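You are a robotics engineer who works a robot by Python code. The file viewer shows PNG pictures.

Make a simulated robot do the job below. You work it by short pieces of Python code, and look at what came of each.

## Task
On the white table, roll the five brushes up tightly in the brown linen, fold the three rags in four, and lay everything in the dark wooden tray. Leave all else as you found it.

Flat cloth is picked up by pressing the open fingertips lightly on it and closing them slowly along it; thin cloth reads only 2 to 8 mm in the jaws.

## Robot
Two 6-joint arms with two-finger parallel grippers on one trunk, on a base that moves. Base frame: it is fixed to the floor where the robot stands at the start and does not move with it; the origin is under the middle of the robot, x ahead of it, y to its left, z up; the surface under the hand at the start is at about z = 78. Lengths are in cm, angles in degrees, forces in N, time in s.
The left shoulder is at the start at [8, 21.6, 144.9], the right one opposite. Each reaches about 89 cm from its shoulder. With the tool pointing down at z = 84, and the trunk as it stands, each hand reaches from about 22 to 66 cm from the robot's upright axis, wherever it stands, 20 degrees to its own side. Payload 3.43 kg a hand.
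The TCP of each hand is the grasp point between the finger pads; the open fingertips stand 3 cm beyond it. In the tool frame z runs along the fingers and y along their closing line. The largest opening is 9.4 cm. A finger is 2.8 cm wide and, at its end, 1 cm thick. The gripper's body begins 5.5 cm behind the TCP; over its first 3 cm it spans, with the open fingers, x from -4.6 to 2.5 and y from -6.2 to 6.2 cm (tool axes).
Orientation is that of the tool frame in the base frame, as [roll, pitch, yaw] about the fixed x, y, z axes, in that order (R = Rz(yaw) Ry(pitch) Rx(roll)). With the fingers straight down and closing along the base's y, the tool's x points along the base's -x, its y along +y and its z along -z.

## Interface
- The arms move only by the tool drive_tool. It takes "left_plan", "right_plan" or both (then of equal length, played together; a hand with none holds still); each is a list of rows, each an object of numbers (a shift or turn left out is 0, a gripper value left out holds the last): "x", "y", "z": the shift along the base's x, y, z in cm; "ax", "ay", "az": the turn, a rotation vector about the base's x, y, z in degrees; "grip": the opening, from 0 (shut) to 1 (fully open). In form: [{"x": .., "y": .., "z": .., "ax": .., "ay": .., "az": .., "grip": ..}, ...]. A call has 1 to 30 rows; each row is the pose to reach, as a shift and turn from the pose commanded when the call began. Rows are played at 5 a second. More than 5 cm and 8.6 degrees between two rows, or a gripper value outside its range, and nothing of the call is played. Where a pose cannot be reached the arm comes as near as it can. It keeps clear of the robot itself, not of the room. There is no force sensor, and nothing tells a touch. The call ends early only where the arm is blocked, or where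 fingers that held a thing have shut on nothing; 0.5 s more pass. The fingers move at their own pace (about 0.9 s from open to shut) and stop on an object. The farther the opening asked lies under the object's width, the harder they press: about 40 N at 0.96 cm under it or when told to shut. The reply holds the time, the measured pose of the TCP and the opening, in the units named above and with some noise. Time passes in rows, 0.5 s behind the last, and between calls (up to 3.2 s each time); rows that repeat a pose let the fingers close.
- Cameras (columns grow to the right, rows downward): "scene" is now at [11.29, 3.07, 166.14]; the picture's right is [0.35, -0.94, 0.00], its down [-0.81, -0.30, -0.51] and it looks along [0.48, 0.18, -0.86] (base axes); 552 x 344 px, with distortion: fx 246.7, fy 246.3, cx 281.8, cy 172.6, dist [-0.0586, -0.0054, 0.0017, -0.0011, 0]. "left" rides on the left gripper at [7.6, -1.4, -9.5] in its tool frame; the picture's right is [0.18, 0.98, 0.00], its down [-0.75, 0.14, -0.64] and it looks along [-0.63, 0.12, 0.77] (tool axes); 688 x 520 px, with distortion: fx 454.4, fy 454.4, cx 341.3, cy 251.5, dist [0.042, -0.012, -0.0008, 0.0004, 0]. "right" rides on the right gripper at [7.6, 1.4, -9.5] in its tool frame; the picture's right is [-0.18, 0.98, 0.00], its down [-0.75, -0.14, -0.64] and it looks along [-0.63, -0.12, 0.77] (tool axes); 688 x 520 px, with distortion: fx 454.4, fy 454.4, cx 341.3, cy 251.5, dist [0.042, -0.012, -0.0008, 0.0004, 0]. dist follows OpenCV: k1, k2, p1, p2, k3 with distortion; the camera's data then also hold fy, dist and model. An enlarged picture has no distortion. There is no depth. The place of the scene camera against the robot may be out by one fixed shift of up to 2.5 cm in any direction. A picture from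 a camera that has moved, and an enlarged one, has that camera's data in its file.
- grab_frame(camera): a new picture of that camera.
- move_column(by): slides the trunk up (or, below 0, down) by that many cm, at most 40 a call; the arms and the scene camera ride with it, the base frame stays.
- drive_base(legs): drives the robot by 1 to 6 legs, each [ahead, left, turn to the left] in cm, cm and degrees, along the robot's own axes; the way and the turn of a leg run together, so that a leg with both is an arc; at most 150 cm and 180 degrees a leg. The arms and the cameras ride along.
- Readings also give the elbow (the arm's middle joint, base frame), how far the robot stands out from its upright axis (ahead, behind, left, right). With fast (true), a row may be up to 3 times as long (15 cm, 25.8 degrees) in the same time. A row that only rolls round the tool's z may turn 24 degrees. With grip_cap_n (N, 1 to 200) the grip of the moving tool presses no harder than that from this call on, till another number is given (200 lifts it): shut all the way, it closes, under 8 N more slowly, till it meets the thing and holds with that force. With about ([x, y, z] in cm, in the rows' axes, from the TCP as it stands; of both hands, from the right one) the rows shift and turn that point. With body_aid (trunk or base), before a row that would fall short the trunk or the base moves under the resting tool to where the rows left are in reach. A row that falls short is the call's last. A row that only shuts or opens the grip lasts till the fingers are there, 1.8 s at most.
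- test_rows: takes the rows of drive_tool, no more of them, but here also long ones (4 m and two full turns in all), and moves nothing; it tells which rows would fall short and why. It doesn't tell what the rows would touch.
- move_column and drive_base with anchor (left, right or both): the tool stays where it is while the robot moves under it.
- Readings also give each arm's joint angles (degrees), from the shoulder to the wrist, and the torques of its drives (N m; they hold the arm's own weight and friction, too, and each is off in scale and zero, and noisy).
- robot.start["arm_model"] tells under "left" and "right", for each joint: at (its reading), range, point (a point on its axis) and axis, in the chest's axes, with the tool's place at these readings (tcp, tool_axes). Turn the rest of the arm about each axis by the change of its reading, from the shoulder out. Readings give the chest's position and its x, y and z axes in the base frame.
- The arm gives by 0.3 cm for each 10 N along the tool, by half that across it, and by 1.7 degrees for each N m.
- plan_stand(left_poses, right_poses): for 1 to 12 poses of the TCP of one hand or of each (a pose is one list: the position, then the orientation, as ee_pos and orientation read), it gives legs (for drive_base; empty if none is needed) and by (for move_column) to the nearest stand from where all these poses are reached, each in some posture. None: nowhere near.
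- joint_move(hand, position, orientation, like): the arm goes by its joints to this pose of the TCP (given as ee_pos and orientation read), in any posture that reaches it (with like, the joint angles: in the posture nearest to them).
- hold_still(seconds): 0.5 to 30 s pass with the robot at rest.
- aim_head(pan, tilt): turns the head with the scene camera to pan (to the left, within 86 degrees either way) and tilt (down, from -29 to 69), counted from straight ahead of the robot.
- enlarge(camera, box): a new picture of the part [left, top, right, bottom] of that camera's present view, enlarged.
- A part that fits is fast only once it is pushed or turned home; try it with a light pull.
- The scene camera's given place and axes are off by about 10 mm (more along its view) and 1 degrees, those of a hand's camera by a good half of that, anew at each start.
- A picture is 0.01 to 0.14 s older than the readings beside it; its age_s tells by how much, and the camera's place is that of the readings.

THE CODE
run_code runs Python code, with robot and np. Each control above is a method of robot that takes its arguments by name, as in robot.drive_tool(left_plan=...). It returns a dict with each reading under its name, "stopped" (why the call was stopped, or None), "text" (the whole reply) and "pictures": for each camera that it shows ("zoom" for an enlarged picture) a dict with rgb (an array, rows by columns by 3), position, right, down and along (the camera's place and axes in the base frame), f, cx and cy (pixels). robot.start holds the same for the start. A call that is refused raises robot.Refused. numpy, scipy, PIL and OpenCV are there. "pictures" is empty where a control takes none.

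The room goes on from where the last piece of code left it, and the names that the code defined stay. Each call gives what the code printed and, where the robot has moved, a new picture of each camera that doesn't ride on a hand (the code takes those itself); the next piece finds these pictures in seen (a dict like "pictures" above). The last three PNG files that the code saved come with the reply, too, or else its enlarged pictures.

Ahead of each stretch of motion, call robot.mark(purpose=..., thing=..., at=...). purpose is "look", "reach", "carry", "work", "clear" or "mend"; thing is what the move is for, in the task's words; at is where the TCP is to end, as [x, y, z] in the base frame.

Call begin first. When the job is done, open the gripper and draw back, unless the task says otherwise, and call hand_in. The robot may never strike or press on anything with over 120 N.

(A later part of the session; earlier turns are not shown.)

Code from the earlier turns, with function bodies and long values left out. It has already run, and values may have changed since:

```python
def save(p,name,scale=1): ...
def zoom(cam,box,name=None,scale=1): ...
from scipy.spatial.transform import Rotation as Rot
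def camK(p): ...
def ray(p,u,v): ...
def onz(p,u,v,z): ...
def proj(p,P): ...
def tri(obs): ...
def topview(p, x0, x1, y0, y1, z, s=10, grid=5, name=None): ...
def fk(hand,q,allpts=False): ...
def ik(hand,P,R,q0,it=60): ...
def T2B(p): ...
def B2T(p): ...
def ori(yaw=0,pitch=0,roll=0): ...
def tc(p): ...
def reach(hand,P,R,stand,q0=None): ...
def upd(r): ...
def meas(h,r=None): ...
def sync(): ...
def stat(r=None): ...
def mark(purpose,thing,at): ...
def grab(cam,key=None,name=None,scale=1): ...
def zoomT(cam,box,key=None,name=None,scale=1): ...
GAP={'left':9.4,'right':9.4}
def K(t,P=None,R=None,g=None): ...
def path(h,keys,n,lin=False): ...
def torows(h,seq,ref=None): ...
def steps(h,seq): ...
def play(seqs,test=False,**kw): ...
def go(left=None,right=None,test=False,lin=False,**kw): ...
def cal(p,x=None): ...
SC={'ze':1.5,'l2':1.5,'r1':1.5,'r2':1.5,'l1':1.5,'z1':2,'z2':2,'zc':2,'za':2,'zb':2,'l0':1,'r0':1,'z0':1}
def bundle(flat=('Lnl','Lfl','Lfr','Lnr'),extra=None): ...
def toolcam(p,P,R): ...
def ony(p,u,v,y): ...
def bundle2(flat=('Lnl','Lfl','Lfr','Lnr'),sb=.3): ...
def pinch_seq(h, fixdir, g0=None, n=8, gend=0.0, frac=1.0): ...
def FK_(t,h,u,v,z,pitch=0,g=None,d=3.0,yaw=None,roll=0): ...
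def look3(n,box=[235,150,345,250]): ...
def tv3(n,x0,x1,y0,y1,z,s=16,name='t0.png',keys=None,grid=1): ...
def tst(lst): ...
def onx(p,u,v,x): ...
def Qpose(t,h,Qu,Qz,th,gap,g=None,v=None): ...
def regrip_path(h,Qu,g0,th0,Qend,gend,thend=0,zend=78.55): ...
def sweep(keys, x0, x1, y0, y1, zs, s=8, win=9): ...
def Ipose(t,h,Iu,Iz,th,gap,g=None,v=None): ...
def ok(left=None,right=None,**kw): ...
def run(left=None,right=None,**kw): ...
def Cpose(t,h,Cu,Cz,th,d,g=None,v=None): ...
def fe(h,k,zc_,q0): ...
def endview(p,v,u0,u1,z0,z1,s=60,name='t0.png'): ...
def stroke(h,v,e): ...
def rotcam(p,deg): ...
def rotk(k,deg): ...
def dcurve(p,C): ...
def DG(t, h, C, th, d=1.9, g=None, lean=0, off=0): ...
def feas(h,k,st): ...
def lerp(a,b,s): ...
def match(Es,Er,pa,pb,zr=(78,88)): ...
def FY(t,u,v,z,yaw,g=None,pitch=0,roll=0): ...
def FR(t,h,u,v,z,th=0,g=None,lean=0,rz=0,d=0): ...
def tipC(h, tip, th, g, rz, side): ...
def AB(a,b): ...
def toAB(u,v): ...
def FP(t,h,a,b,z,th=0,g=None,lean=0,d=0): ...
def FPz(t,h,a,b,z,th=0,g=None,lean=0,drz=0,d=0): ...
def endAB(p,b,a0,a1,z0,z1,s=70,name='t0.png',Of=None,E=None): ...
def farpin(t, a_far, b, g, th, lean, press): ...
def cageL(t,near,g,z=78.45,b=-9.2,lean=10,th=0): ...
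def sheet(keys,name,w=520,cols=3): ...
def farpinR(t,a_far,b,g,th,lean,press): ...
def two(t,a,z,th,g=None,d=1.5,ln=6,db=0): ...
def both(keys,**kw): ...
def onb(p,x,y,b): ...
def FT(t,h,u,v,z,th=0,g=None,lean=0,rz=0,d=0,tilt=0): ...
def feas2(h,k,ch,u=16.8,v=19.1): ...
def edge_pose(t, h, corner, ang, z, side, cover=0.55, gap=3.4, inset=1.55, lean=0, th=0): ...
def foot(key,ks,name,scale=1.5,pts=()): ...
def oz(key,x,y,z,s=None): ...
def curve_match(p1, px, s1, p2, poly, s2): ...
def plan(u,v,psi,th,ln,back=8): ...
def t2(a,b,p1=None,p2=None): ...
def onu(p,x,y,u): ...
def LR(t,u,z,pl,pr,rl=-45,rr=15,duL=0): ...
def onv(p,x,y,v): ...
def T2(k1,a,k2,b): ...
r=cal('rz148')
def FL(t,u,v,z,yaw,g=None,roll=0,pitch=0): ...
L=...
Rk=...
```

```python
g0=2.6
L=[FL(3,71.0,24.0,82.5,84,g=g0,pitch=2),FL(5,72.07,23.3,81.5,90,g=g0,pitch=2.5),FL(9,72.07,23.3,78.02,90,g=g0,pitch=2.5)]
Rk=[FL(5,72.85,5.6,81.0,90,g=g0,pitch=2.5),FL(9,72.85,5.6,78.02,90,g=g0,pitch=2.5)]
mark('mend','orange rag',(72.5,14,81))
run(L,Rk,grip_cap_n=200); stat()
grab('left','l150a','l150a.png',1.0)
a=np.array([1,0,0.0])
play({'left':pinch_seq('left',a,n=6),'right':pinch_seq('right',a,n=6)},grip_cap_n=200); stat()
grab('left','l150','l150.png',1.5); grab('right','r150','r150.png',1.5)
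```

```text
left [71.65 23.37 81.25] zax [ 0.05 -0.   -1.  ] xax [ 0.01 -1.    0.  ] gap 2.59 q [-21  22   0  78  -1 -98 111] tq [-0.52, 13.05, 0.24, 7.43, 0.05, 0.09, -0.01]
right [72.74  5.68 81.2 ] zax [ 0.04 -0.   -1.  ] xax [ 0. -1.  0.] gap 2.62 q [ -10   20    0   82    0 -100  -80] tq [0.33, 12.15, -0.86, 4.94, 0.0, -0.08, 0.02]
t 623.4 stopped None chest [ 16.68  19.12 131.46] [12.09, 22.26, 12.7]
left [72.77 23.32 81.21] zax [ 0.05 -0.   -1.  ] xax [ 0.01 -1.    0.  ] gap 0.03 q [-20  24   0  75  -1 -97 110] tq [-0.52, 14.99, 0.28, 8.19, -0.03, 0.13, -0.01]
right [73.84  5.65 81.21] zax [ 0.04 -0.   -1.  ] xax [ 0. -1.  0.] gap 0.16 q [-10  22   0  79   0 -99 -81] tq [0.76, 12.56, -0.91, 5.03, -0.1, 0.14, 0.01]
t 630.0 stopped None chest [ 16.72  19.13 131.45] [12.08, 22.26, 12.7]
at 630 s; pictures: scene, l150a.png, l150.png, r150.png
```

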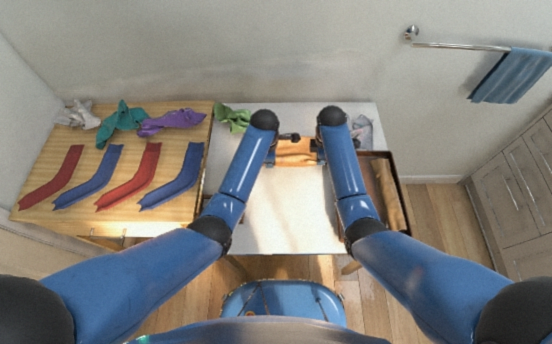

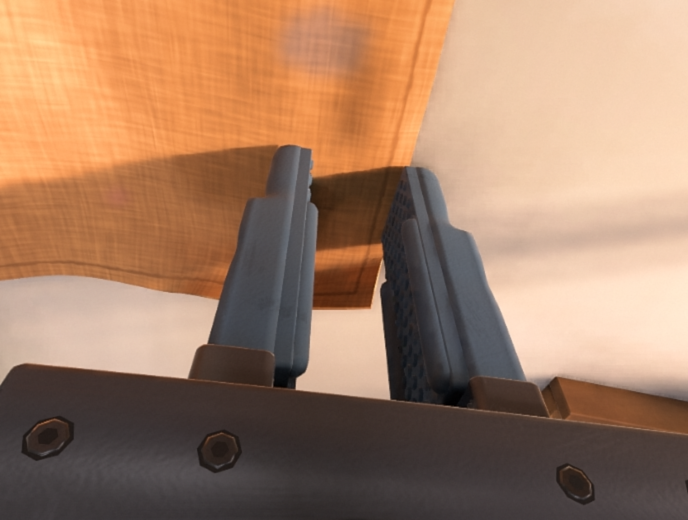

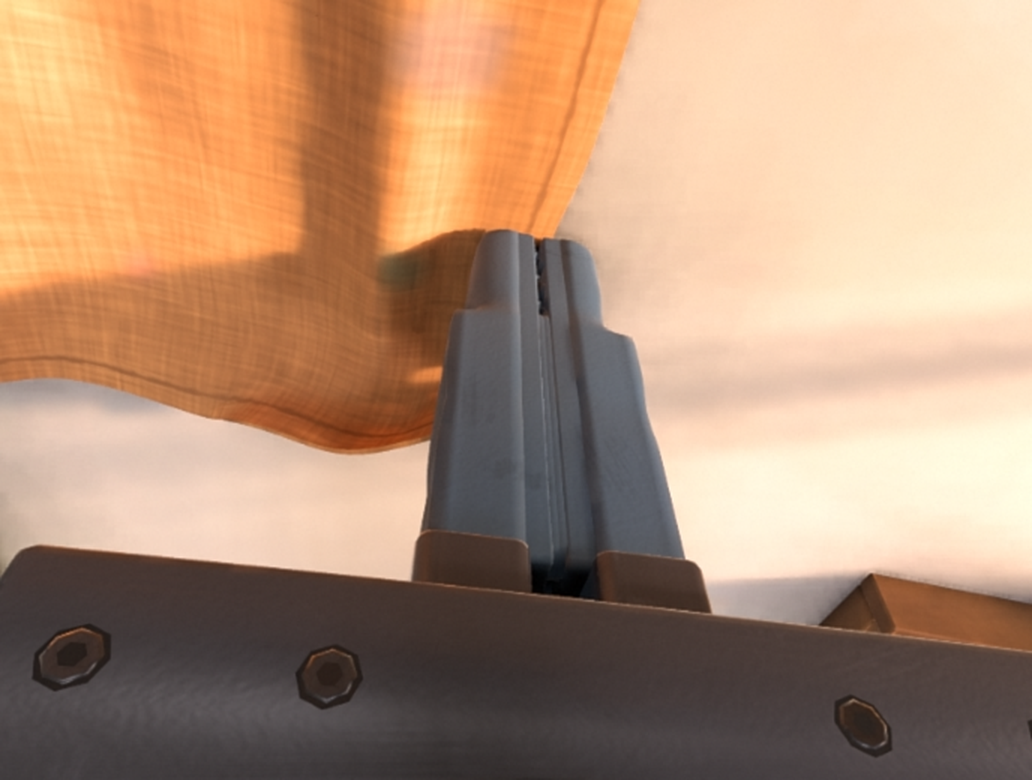

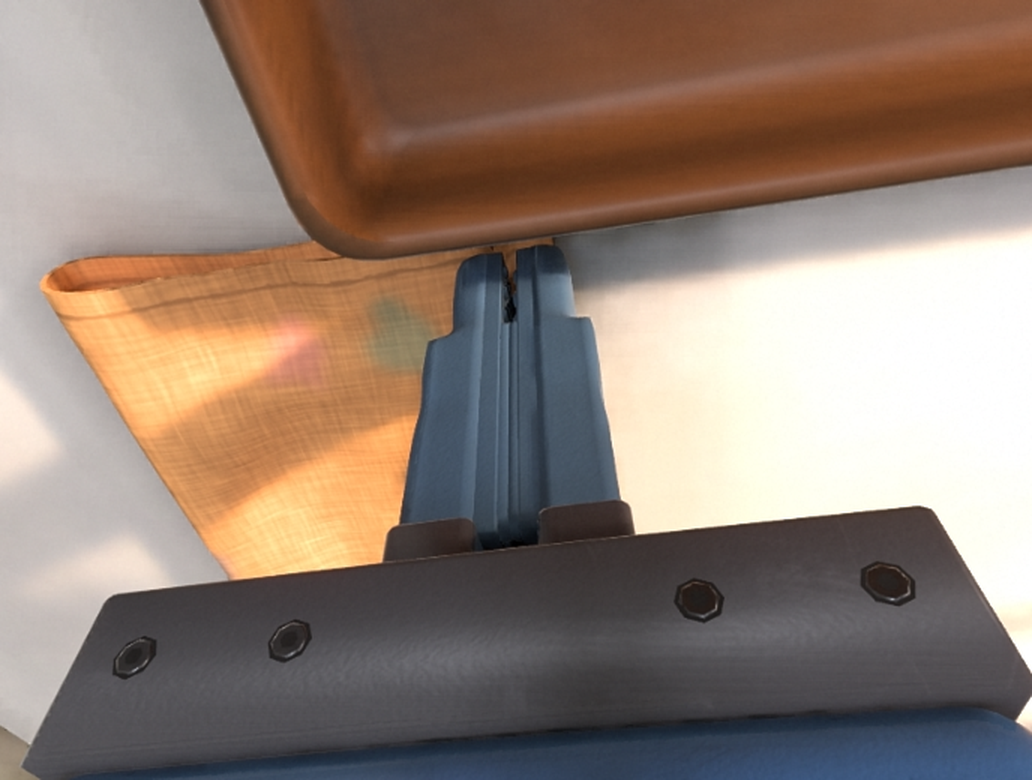

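```python
GAP['left']=0.03
L=[FL(5,71.95,23.3,78.02,90,g=2.8,pitch=0)]
run(L,None,lin=True,grip_cap_n=200); stat()
grab('left','l151a','l151a.png',1.5)
```

```text
left [71.65 23.33 81.23] zax [ 0.01 -0.   -1.  ] xax [ 0.01 -1.    0.  ] gap 2.81 q [ -20   24    0   76    0 -100  111] tq [-0.22, 13.87, 0.4, 7.26, 0.22, -0.24, -0.05]
right [73.84  5.64 81.21] zax [ 0.04 -0.   -1.  ] xax [ 0. -1.  0.] gap 0.16 q [-10  22   0  79   0 -98 -81] tq [0.64, 12.4, -0.88, 4.94, -0.11, 0.1, 0.03]
t 631.4 stopped None chest [ 16.69  19.12 131.45] [12.09, 22.26, 12.7]
at 631 s; pictures: scene, l151a.png
```

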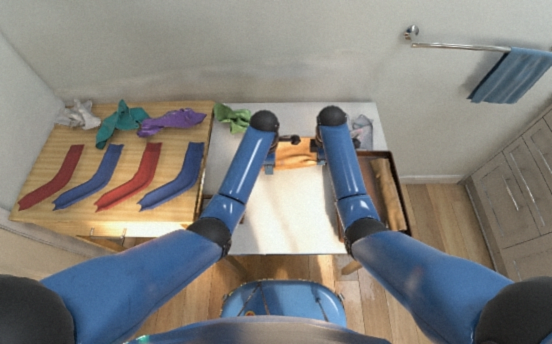

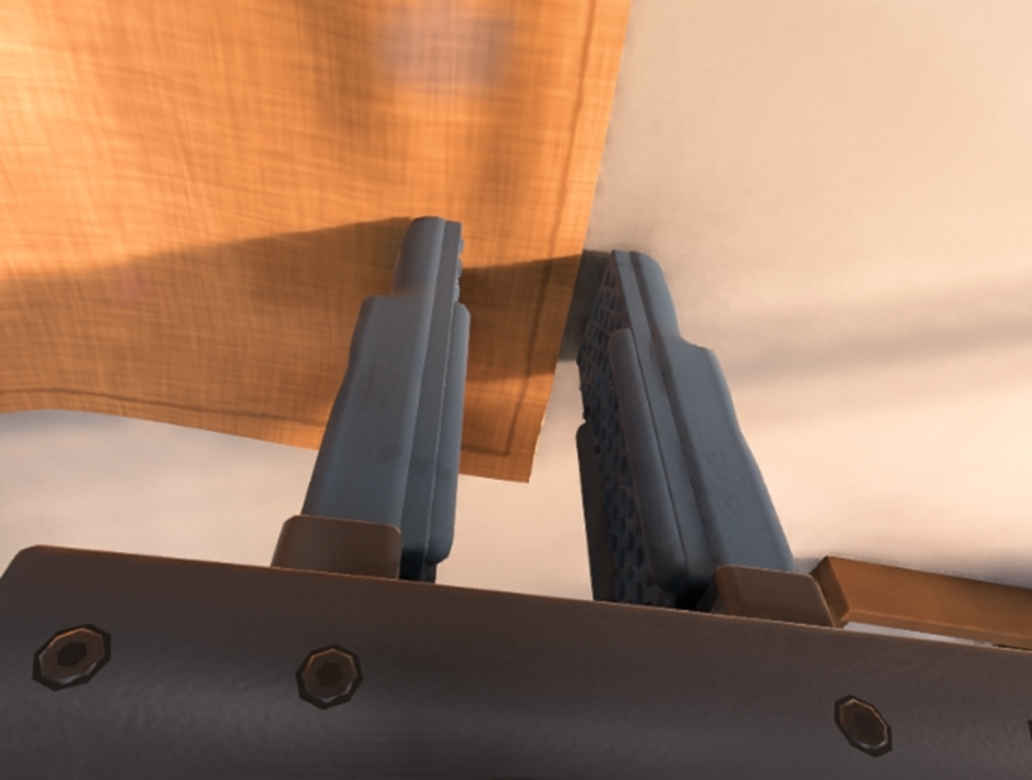

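```python
A2=oz('l151a',528,483,78.2); e=oz('l151a',560,350,78.2); print(A2,e)
g0=2.5; uc=(A2[0]+e[0])/2+0.5+g0/2+0.2; vc=A2[1]-1.7
L=[FL(2,72.0,23.4,79.3,90,g=2.8),FL(5,uc,vc,79.2,90,g=g0),FL(8,uc,vc,78.0,90,g=g0)]
run(L,None,grip_cap_n=200); stat()
grab('left','l151b','l151b.png',1.5)
```

```text
[70.34 29.08 78.2 ] [70.58 24.66 78.2 ]
left [72.08 27.43 81.25] zax [ 0.01 -0.   -1.  ] xax [ 0.01 -1.    0.  ] gap 2.51 q [ -16   22    0   79    0 -101  106] tq [-0.25, 12.33, 0.21, 7.1, 0.18, 0.24, -0.04]
right [73.84  5.65 81.21] zax [ 0.05 -0.   -1.  ] xax [ 0. -1.  0.] gap 0.16 q [-10  22   0  79   0 -98 -81] tq [0.53, 12.29, -0.88, 5.12, -0.05, 0.02, 0.04]
t 633.5 stopped None chest [ 16.67  19.12 131.45] [12.09, 22.26, 12.7]
at 633 s; pictures: scene, l151b.png
```

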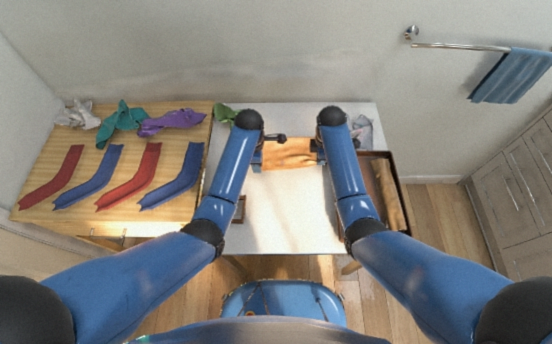

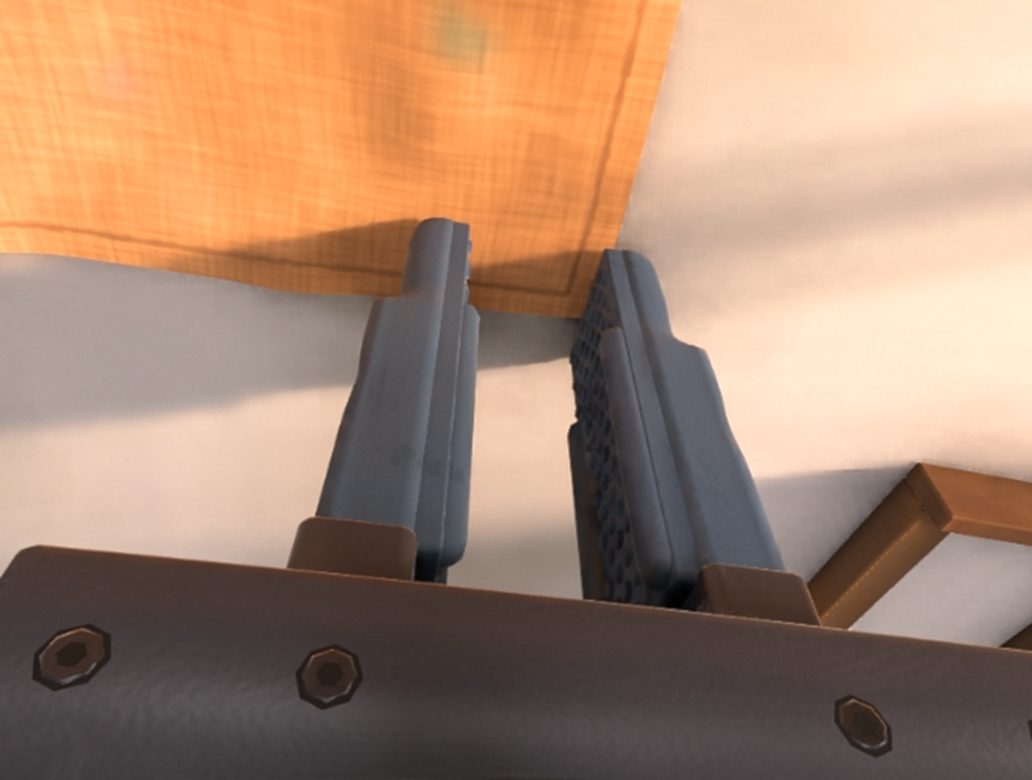

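```python
print(oz('l151b',583,318,78.2),oz('l151b',625,240,78.2))
play({'left':pinch_seq('left',np.array([1,0,0.]),n=6)},grip_cap_n=200); stat()
grab('left','l152','l152.png',1.5)
```

```text
[70.73 27.86 78.2 ] [70.42 25.93 78.2 ]
left [73.18 27.41 81.26] zax [ 0.01 -0.01 -1.  ] xax [ 0.01 -1.    0.01] gap 0.0 q [ -15   24    0   76    0 -100  106] tq [-0.83, 13.71, 0.08, 6.34, -0.04, 0.36, 0.03]
right [73.84  5.64 81.21] zax [ 0.05  0.   -1.  ] xax [ 0. -1.  0.] gap 0.16 q [-10  22   0  79   0 -98 -81] tq [0.58, 12.45, -0.86, 4.75, -0.14, 0.09, 0.05]
t 640.2 stopped None chest [ 16.67  19.11 131.45] [12.09, 22.26, 12.7]
at 640 s; pictures: scene, l152.png
```

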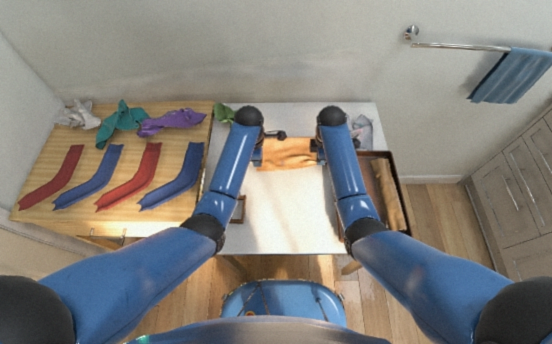

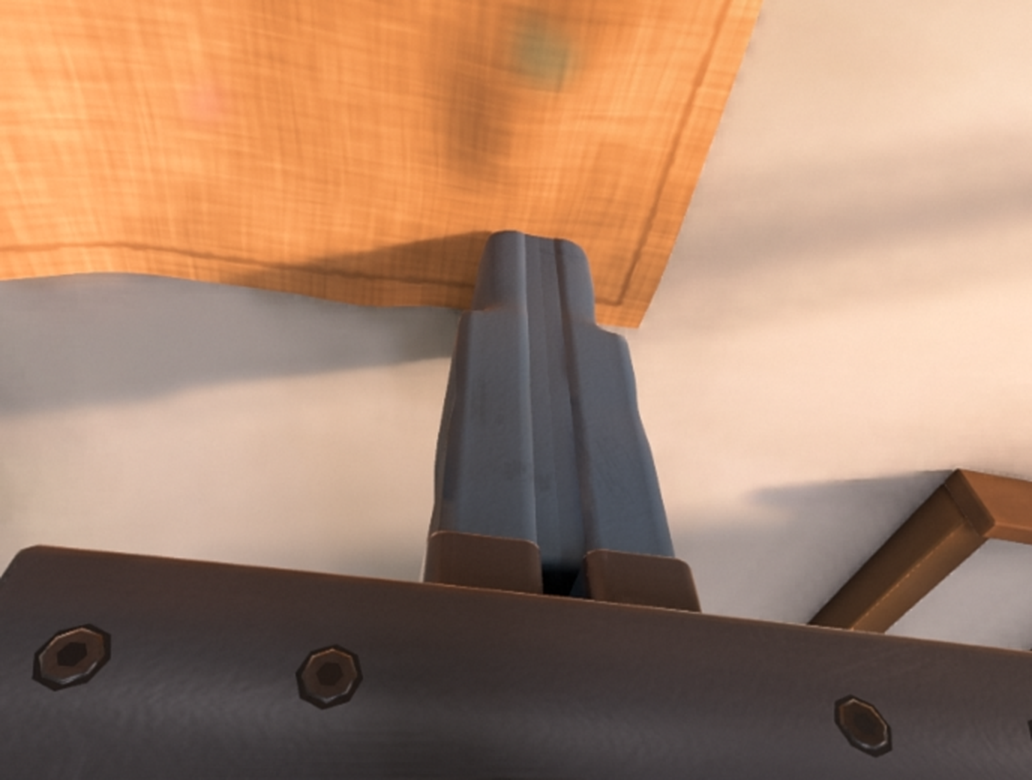

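```python
A2=oz('l152',640,327,78.2); e=oz('l152',700,160,78.2); print(A2,e)
GAP['left']=0.0
g0=2.5; ue=A2[0]-0.05; uc=ue+0.6+g0/2+0.15; vc=A2[1]-1.5
L=[FL(2,73.2,27.3,78.9,90,g=0.6),FL(6,uc,vc,79.0,90,g=g0,pitch=1.3),FL(9,uc,vc,77.9,90,g=g0,pitch=1.3)]
run(L,None,grip_cap_n=200); stat(); print(meas('left')[1][:,2]*57.3)
def pinch2(h,u_far,v,z,yaw,g0,p0,p1,n=6):
    seq=[]; gs=np.linspace(g0,0,n+1)
    for i in range(1,n+2):
        gm=max(gs[i-1],0.3); k=FL(0,u_far-gm/2,v,z+1e-3*i,yaw,g=gm,pitch=p0+(p1-p0)*(i-1)/n)
        seq.append((k['P'],k['R'],gs[min(i,n)]))
    return seq
play({'left':pinch2('left',uc+g0/2,vc,77.9,90,g0,1.3,2.6)},grip_cap_n=200); stat()
grab('left','l153','l153.png',1.5)
```

```text
[70.59 27.82 78.2 ] [70.7  24.13 78.2 ]
left [72.21 26.36 81.22] zax [ 0.03  0.   -1.  ] xax [ 0.01 -1.    0.  ] gap 2.51 q [-17  22   0  78   0 -99 107] tq [-0.48, 12.82, -0.07, 6.79, 0.09, 0.26, -0.01]
right [73.85  5.64 81.21] zax [ 0.04 -0.   -1.  ] xax [ 0. -1.  0.] gap 0.16 q [-10  22   0  79   0 -98 -81] tq [0.5, 12.36, -0.85, 4.72, -0.11, 0.13, 0.06]
t 642.1 stopped None chest [ 16.7   19.12 131.46] [12.09, 22.26, 12.7]
[  1.5    0.01 -57.28]
left [73.14 26.3  81.24] zax [ 0.04 -0.   -1.  ] xax [ 0.01 -1.    0.  ] gap 0.14 q [-17  23   0  77  -1 -98 107] tq [-0.35, 14.18, 0.39, 6.9, 0.0, 0.48, 0.03]
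right [73.85  5.64 81.21] zax [ 0.05 -0.   -1.  ] xax [ 0. -1.  0.] gap 0.16 q [-10  22   0  79   0 -98 -81] tq [0.44, 12.43, -0.86, 4.74, -0.11, 0.1, 0.04]
t 643.9 stopped None chest [ 16.68  19.12 131.45] [12.09, 22.26, 12.7]
at 644 s; pictures: scene, l153.png
```

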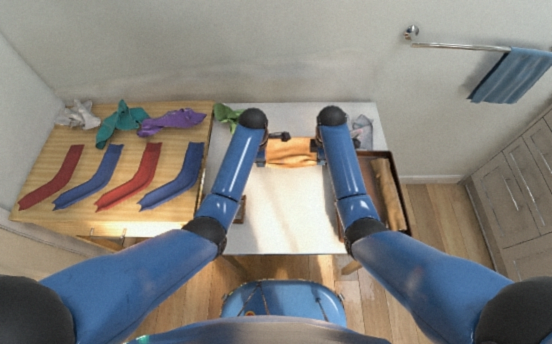

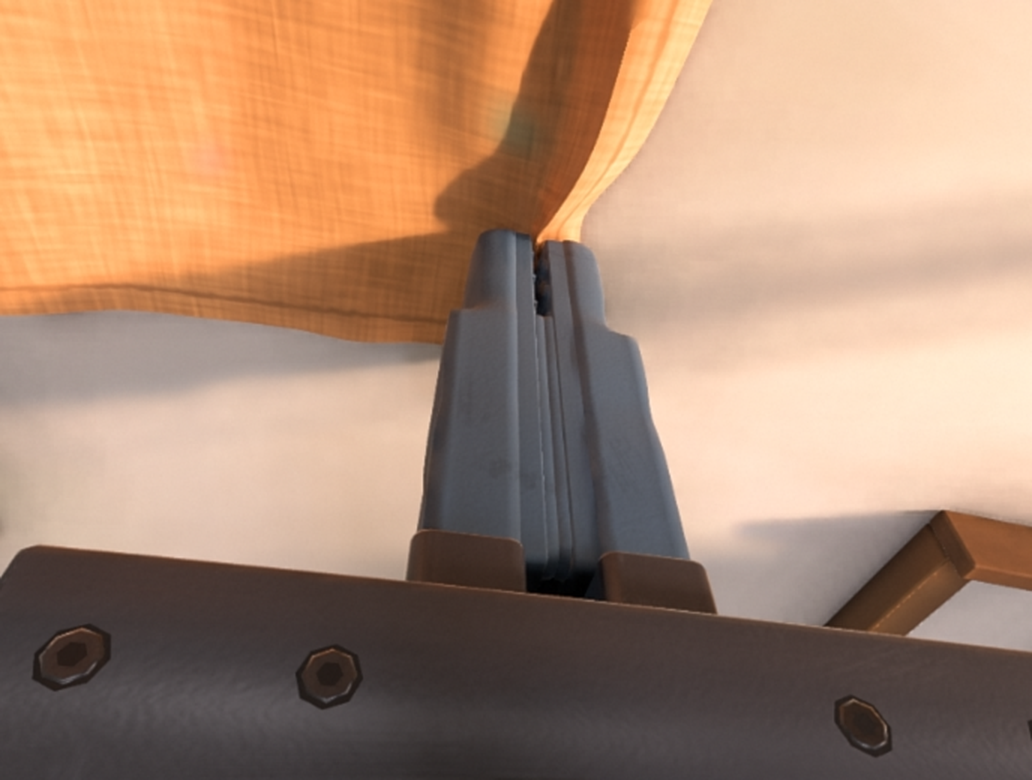

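```python
def LR(t,u,z,p=0,g=None,dR=0.75,vL=26.3,vR=5.65,yl=90): return FL(t,u,vL,z,yl,pitch=p,g=g),FL(t,u+dR,vR,z,90,pitch=p,g=g)
ks=[LR(6,66.2,80.6,6),LR(10,67.5,84.5,12),LR(15,75.5,87.0,10),LR(21,84.5,83.2,3)]
mark('mend','orange rag',(85,16,86))
run([k[0] for k in ks],[k[1] for k in ks],grip_cap_n=200); stat()
zoomT('scene',[235,110,335,190],'z154','z154.png',2); SC['z154']=2
```

```text
left [84.03 26.36 86.26] zax [ 0.06 -0.   -1.  ] xax [ 0. -1.  0.] gap 0.14 q [-14  44   0  50  -1 -91 104] tq [-0.33, 18.93, 0.42, 8.83, -0.03, 0.01, 0.01]
right [85.1   5.69 86.13] zax [ 0.05  0.   -1.  ] xax [ 0. -1.  0.] gap 0.16 q [ -8  44   0  51   0 -91 -82] tq [0.51, 20.39, -0.9, 5.97, -0.01, -0.05, 0.01]
t 648.6 stopped None chest [ 16.82  19.1  131.44] [12.09, 22.26, 12.7]
at 649 s; pictures: scene, z154.png
```

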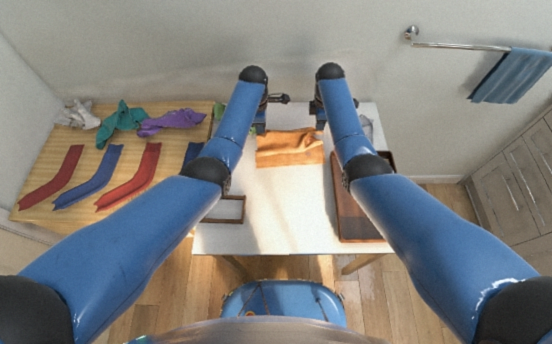

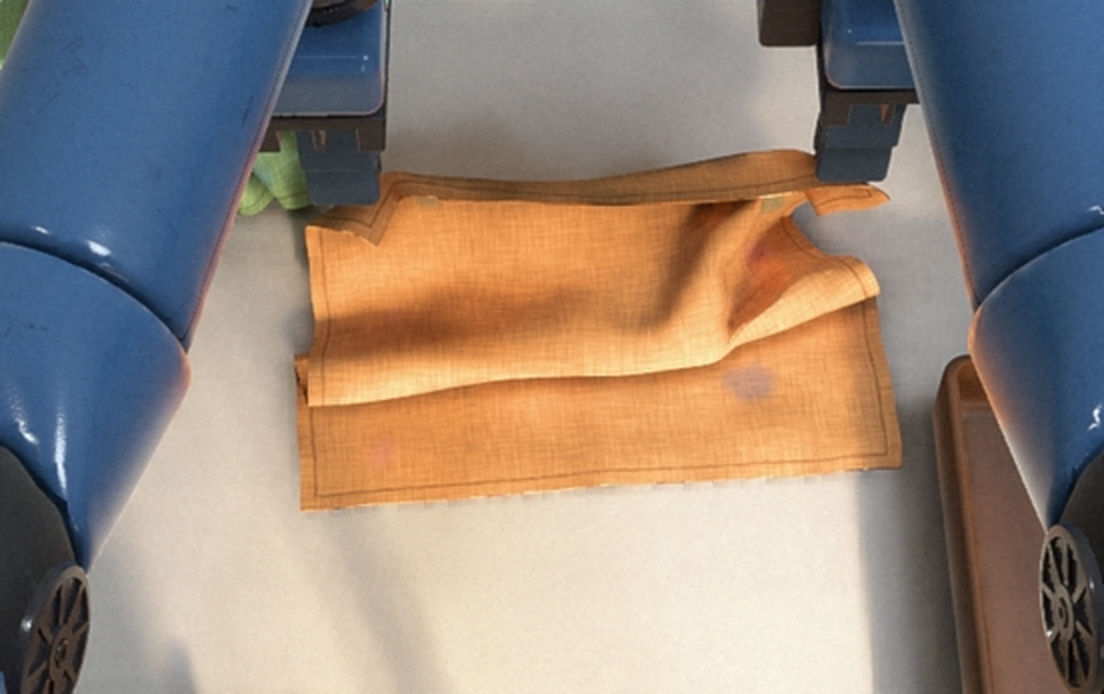

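```python
grab('left','l154','l154.png',1.5); grab('right','r154','r154.png',1.5)
print(oz('z154',301,511,78.2),oz('z154',902,469,78.2),oz('z154',308,405,79),oz('z154',295,355,79))
```

```text
[71.43 28.03 78.2 ] [73.31  3.83 78.2 ] [75.95 27.9  79.  ] [78.4  28.56 79.  ]
at 649 s; pictures: l154.png, r154.png
```

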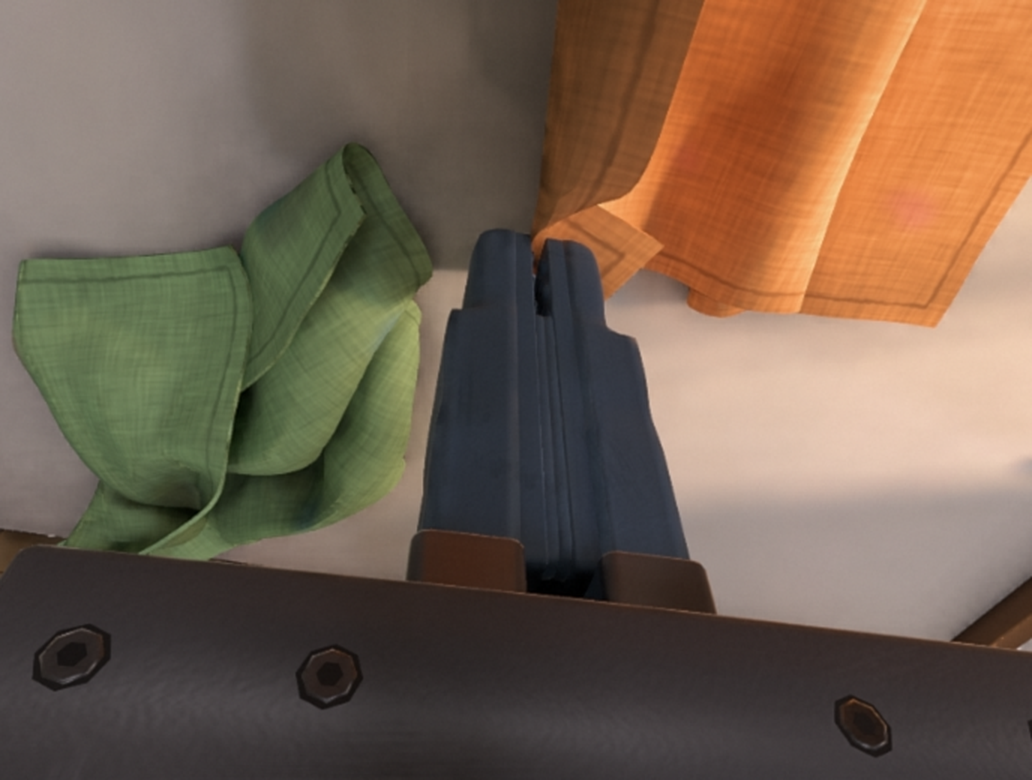

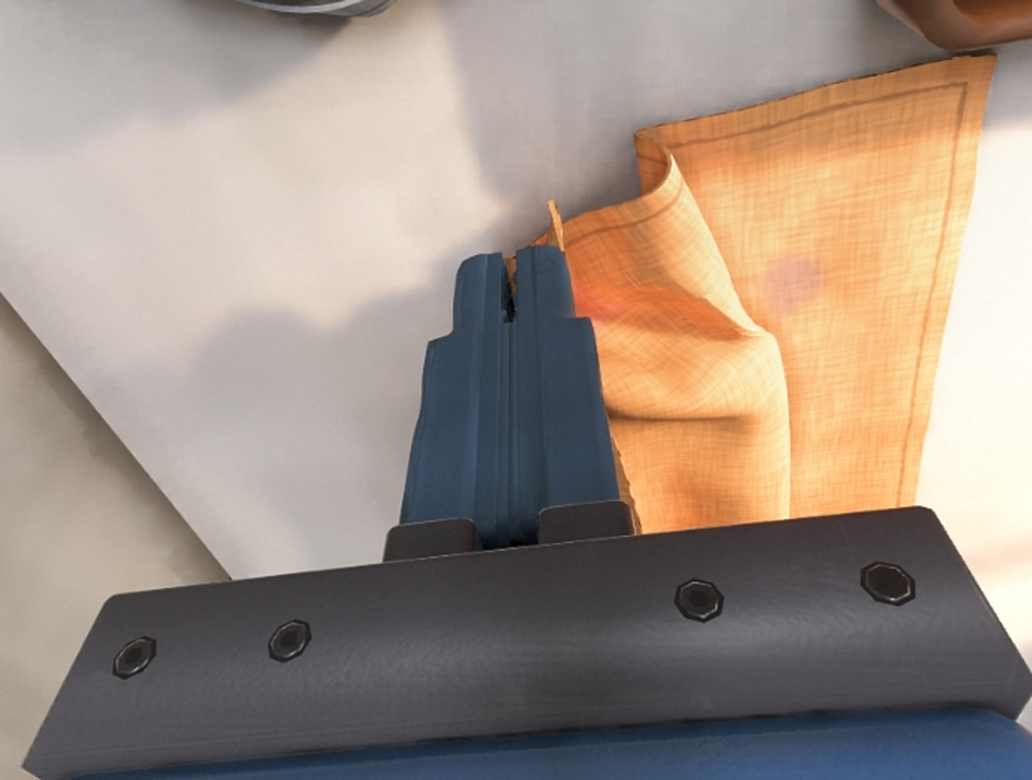

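```python
ks=[LR(4,87,87.5,10,dR=0.4),LR(9,91,89.5,16,dR=0)]
run([k[0] for k in ks],[k[1] for k in ks],grip_cap_n=200); stat()
zoomT('scene',[230,95,340,185],'z155','z155.png',2); SC['z155']=2
grab('right','r155','r155.png',1.5)
```

```text
left [89.89 26.35 92.75] zax [ 0.28 -0.   -0.96] xax [ 0. -1.  0.] gap 0.14 q [-14  48   0  54  -4 -86 103] tq [-0.32, 19.94, 0.39, 9.17, -0.01, 0.38, -0.02]
right [90.19  5.68 92.59] zax [ 0.27  0.   -0.96] xax [ 0. -1.  0.] gap 0.16 q [ -8  46   0  57  -2 -87 -82] tq [0.56, 21.05, -0.83, 6.36, -0.07, 0.4, 0.02]
t 651.0 stopped None chest [ 16.8   19.11 131.44] [12.09, 22.26, 12.7]
at 651 s; pictures: scene, z155.png, r155.png
```

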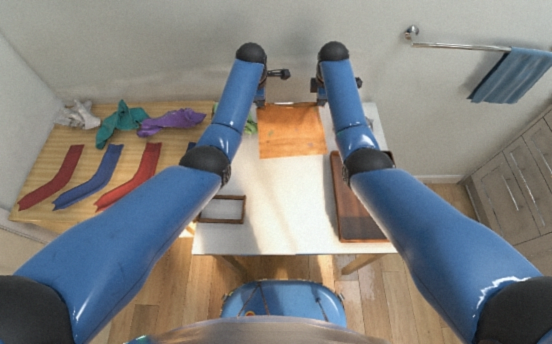

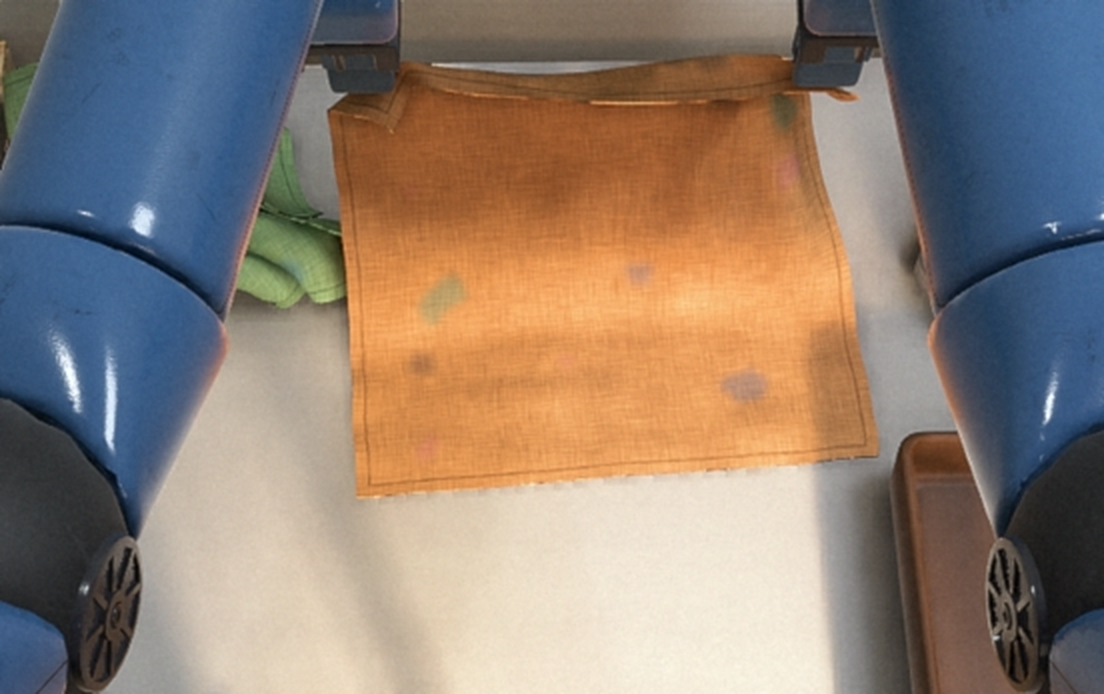

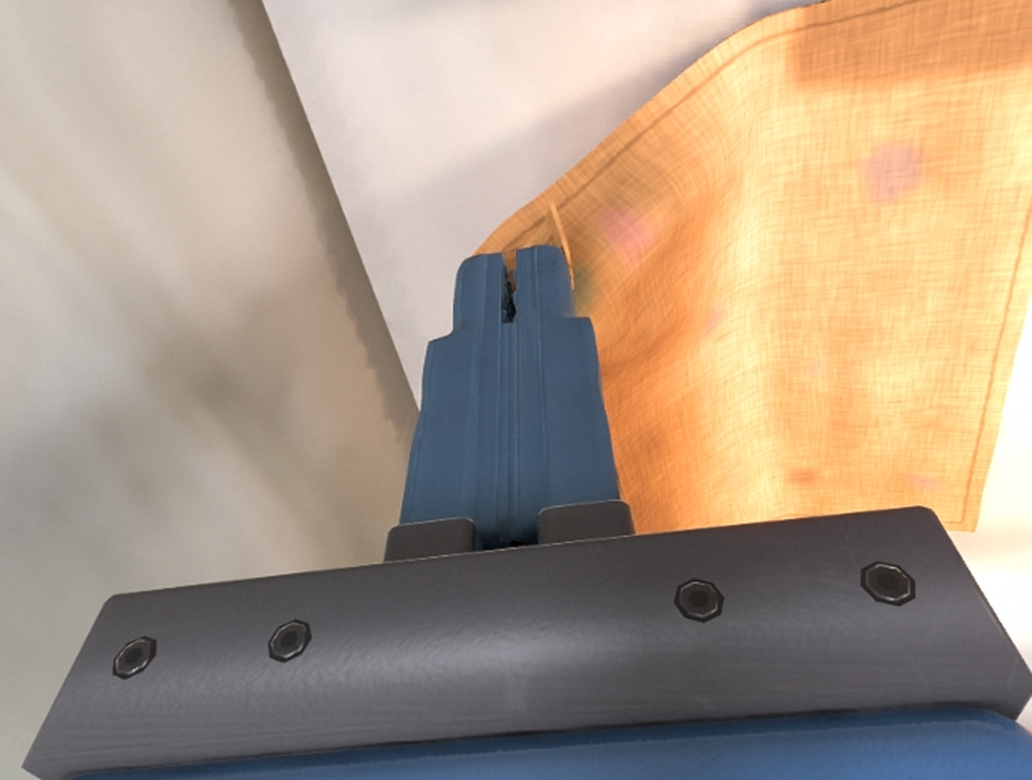

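```python
B=oz('z155',357,497,78.2); C=oz('z155',877,457,78.2); print(B,C,np.linalg.norm(B-C))
for h,c in (('left',B),('right',C)):
    P,R=meas(h); print(h,P+3*R[:,2],np.linalg.norm((P+3*R[:,2]-c)[[0,2]]))
z=cal('z155')
# side edges: assume they stay in their vertical planes
for nm,c,v1,pts in [('L',B,27.9,[(357,497),(352,400),(346,300),(338,200),(329,110)]),('R',C,4.6,[(877,457),(862,360),(848,265),(828,200),(812,130),(808,98)])]:
    print(nm,[onv(z,x/2,y/2,c[1]+(v1-c[1])*i/(len(pts)-1)) for i,(x,y) in enumerate(pts)])
r=cal('r155')
pts=[(830,2),(760,20),(720,42),(640,105),(560,175),(510,215),(478,250)]
Q=[onv(r,x/1.5,y/1.5,v) for (x,y),v in zip(pts,np.linspace(3.6,4.6,7))]; print(np.array(Q))
```

```text
[75.34 26.95 78.2 ] [77.46  2.8  78.2 ] 24.249831813894318
left [90.73 26.34 89.87] 19.306480402162812
right [91.    5.69 89.7 ] 17.77397637945327
L [array([75.34, 26.95, 78.2 ]), array([79.36, 27.19, 80.23]), array([83.23, 27.43, 82.69]), array([86.51, 27.66, 85.8 ]), array([89.06, 27.9 , 88.87])]
R [array([77.46,  2.8 , 78.2 ]), array([82.54,  3.16, 78.85]), array([87.64,  3.52, 79.64]), array([93.02,  3.88, 78.15]), array([98.25,  4.24, 77.59]), array([98.93,  4.6 , 79.22])]
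[[84.13  3.6  76.71]
 [86.12  3.77 77.04]
 [87.26  3.93 78.21]
 [89.16  4.1  82.43]
 [90.64  4.27 86.22]
 [91.52  4.43 87.89]
 [91.96  4.6  89.19]]
at 651 s; pictures: none, as the robot has not moved
```

```python
def frame(B,C):
    b=(B-C)[:2]; W=np.linalg.norm(b); b/=W; a=np.array([b[1],-b[0]]); return (B+C)[:2]/2,a,b,np.degrees(np.arctan2(a[1],a[0]))
def arc(B,C,steps_,half=10.4,off=0,yl=90,dxL=0):
    M,a,b,ang=frame(B,C); L=[];Rk=[]
    for st in steps_:
        t,x,z,p=st[:4]; g=st[4] if len(st)>4 else None
        pl=M+a*(x+dxL)+b*(off+half); pr=M+a*x+b*(off-half)
        for lst,pp,yw in ((L,pl,yl),(Rk,pr,90)):
            k=FL(t,0,0,z,yw,pitch=p,g=g); Rz=Rot.from_euler('z',ang,degrees=True).as_matrix()
            lst.append(K(t,Rz@k['P']+[pp[0],pp[1],0],Rz@k['R'],g))
    return L,Rk
L,Rk=arc(B,C,[(6,16.3,84.6,20),(10,12,85.7,18),(15,6.5,83.7,12),(19,3.9,80.8,6)],dxL=-0.15)
run(L,Rk,grip_cap_n=200); stat()
look3(156,[235,110,335,180])
```

```text
left [78.6  25.52 83.93] zax [ 0.11  0.01 -0.99] xax [ 0.09 -1.   -0.  ] gap 0.14 q [-17  31   0  69  -2 -94 112] tq [-0.67, 16.75, 0.12, 8.99, -0.01, 0.16, 0.0]
right [80.88  4.9  83.85] zax [ 0.1   0.01 -0.99] xax [ 0.09 -1.    0.  ] gap 0.14 q [ -8  32   0  67   0 -93 -87] tq [0.44, 17.38, -0.91, 6.56, -0.04, 0.09, 0.02]
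t 655.4 stopped None chest [ 16.79  19.11 131.44] [12.09, 22.26, 12.7]
at 655 s; pictures: scene, l156.png, r156.png, z156.png
```

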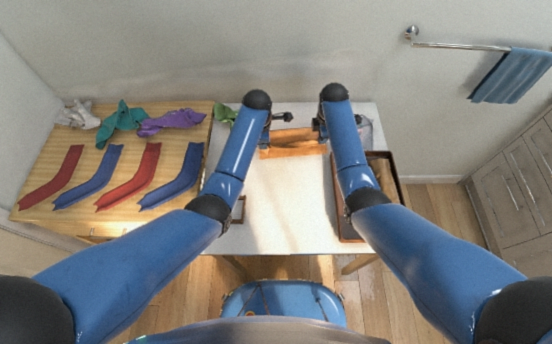

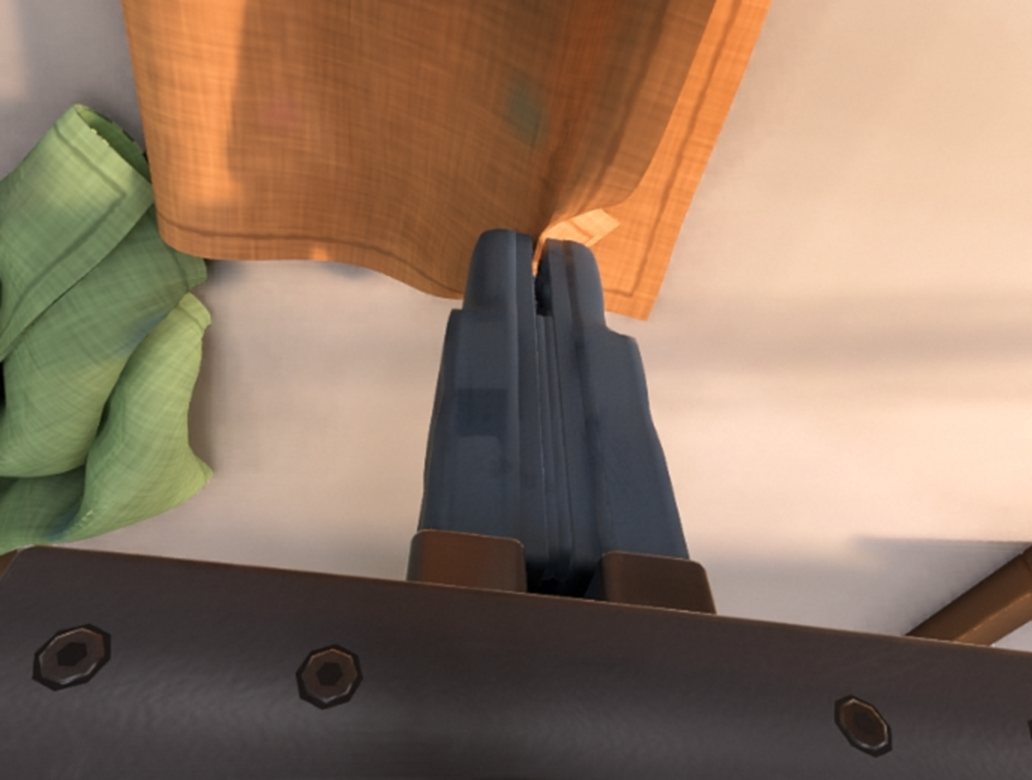

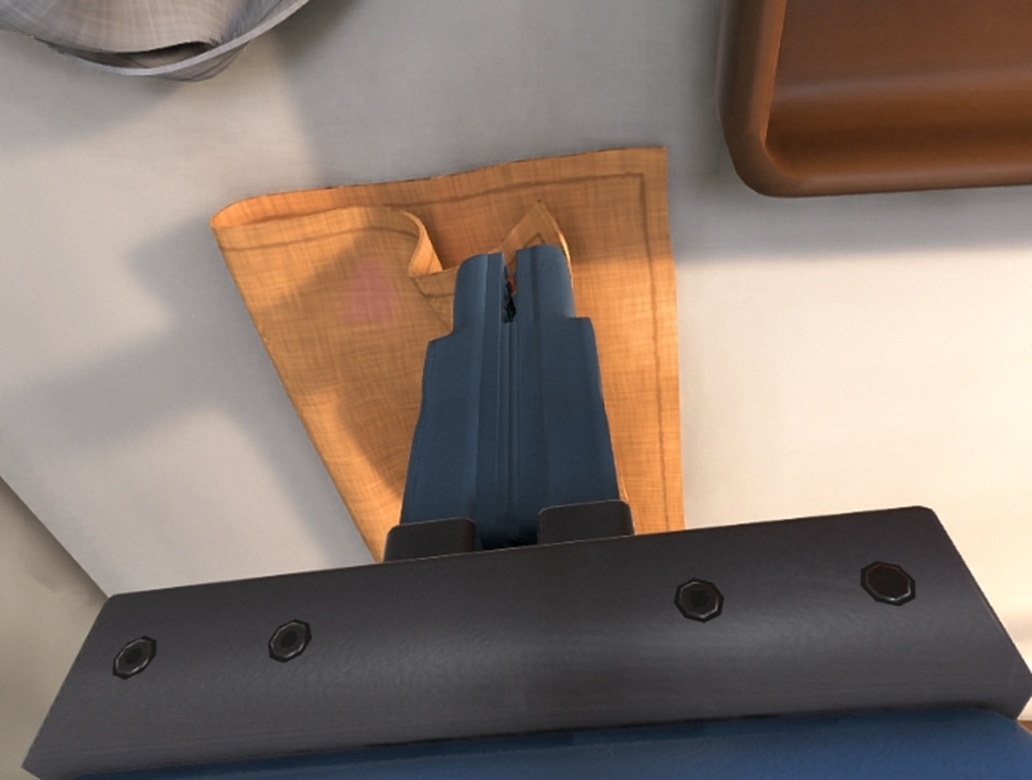

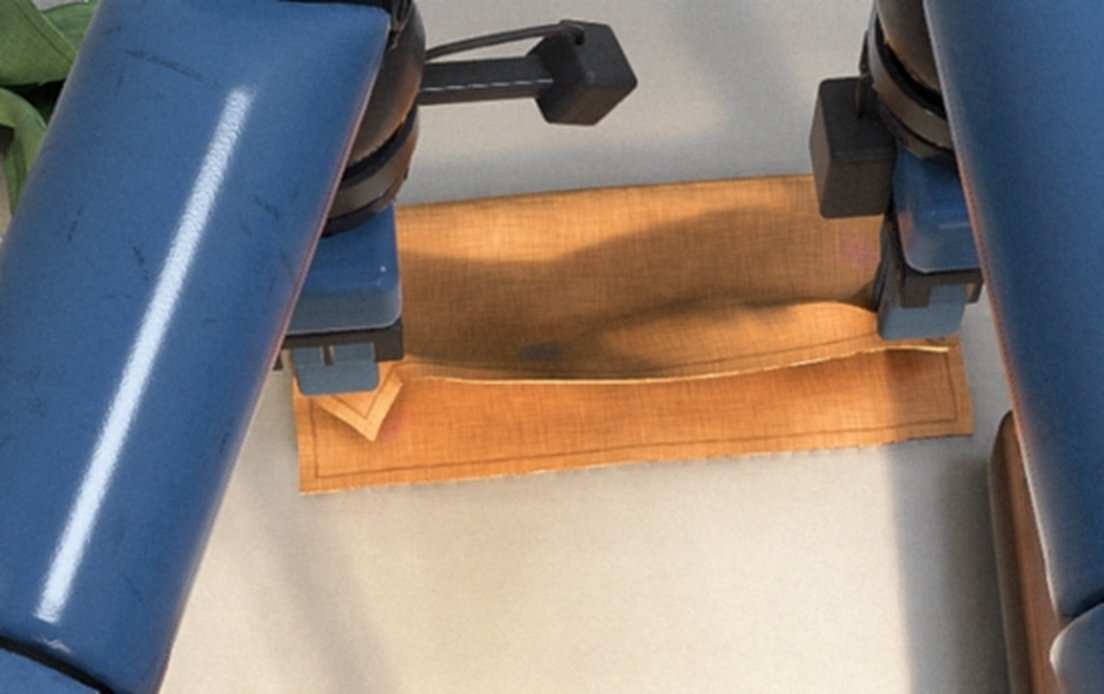

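```python
B=oz('z156',300,494,78.2); C=oz('z156',973,435,78.2); print(B,C,oz('l156',647,320,78.2),oz('r156',666,149,78.2))
M,a,b,ang=frame(B,C); print(ang)
for p in [oz('l156',158,225,79.2),oz('r156',211,222,79),oz('z156',420,207,79),oz('z156',600,187,79),oz('z156',800,175,79)]: print(p,(p[:2]-M)@a,(p[:2]-M)@b)
for h in ('left','right'):
    P,R=meas(h); p=P+3*R[:,2]; print(h,p,(p[:2]-M)@a,(p[:2]-M)@b)
print('tabL',T2('l156',(617,225),'z156',(374,442)),'tabR',T2('r156',(540,202),'z156',(950,349)))
```

```text
[75.15 26.98 78.2 ] [77.58  2.7  78.2 ] [75.46 27.02 78.2 ] [77.84  2.6  78.2 ]
5.713540672732473
[87.24 27.89 79.2 ] 12.113402172496238 11.902743555720598
[89.06  3.57 79.  ] 11.512021207755872 -12.471384213093772
[87.47 22.9  79.  ] 11.848208558299854 6.921080769130741
[88.4  16.06 79.  ] 12.09150944386773 0.01651380742284223
[88.94  8.41 79.  ] 11.870979273083703 -7.649286463420312
left [78.92 25.56 80.95] 3.6064681535406233 10.413390093361656
right [81.18  4.92 80.87] 3.8015834630533623 -10.351221841165572
tabL (array([77.18, 24.49, 78.61]), [0.15, 0.15]) tabR (array([80.76,  3.37, 79.05]), [0.02, 0.02])
at 655 s; pictures: none, as the robot has not moved
```

```python
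L,Rk=arc(B,C,[(4,3.0,79.4,2),(6,2.9,78.7,0)],half=10.45)
run(L,Rk,grip_cap_n=200)
GAP['left']=0.14; GAP['right']=0.14
mark('clear','orange rag',(76,15,85))
L,Rk=arc(B,C,[(5,1.3,78.65,0,3.4),(10,-1.6,78.6,0,3.4),(14,-2.2,82.5,3,3.4)],half=10.6)
run(L,Rk,grip_cap_n=200); stat()
look3(157,[235,110,335,180])
```

```text
left [72.69 25.2  85.66] zax [ 0.05  0.   -1.  ] xax [ 0.1  -0.99  0.  ] gap 3.35 q [ -18   24    0   84   -1 -105  114] tq [-0.29, 14.68, 0.58, 8.46, 0.08, 0.05, 0.07]
right [75.06  4.09 85.55] zax [ 0.05 -0.   -1.  ] xax [ 0.1  -1.    0.01] gap 3.43 q [  -8   24    0   83    0 -105  -88] tq [0.76, 14.45, -0.86, 6.34, -0.01, -0.07, -0.03]
t 660.3 stopped None chest [ 16.8   19.12 131.44] [12.09, 22.26, 12.7]
at 660 s; pictures: scene, l157.png, r157.png, z157.png
```

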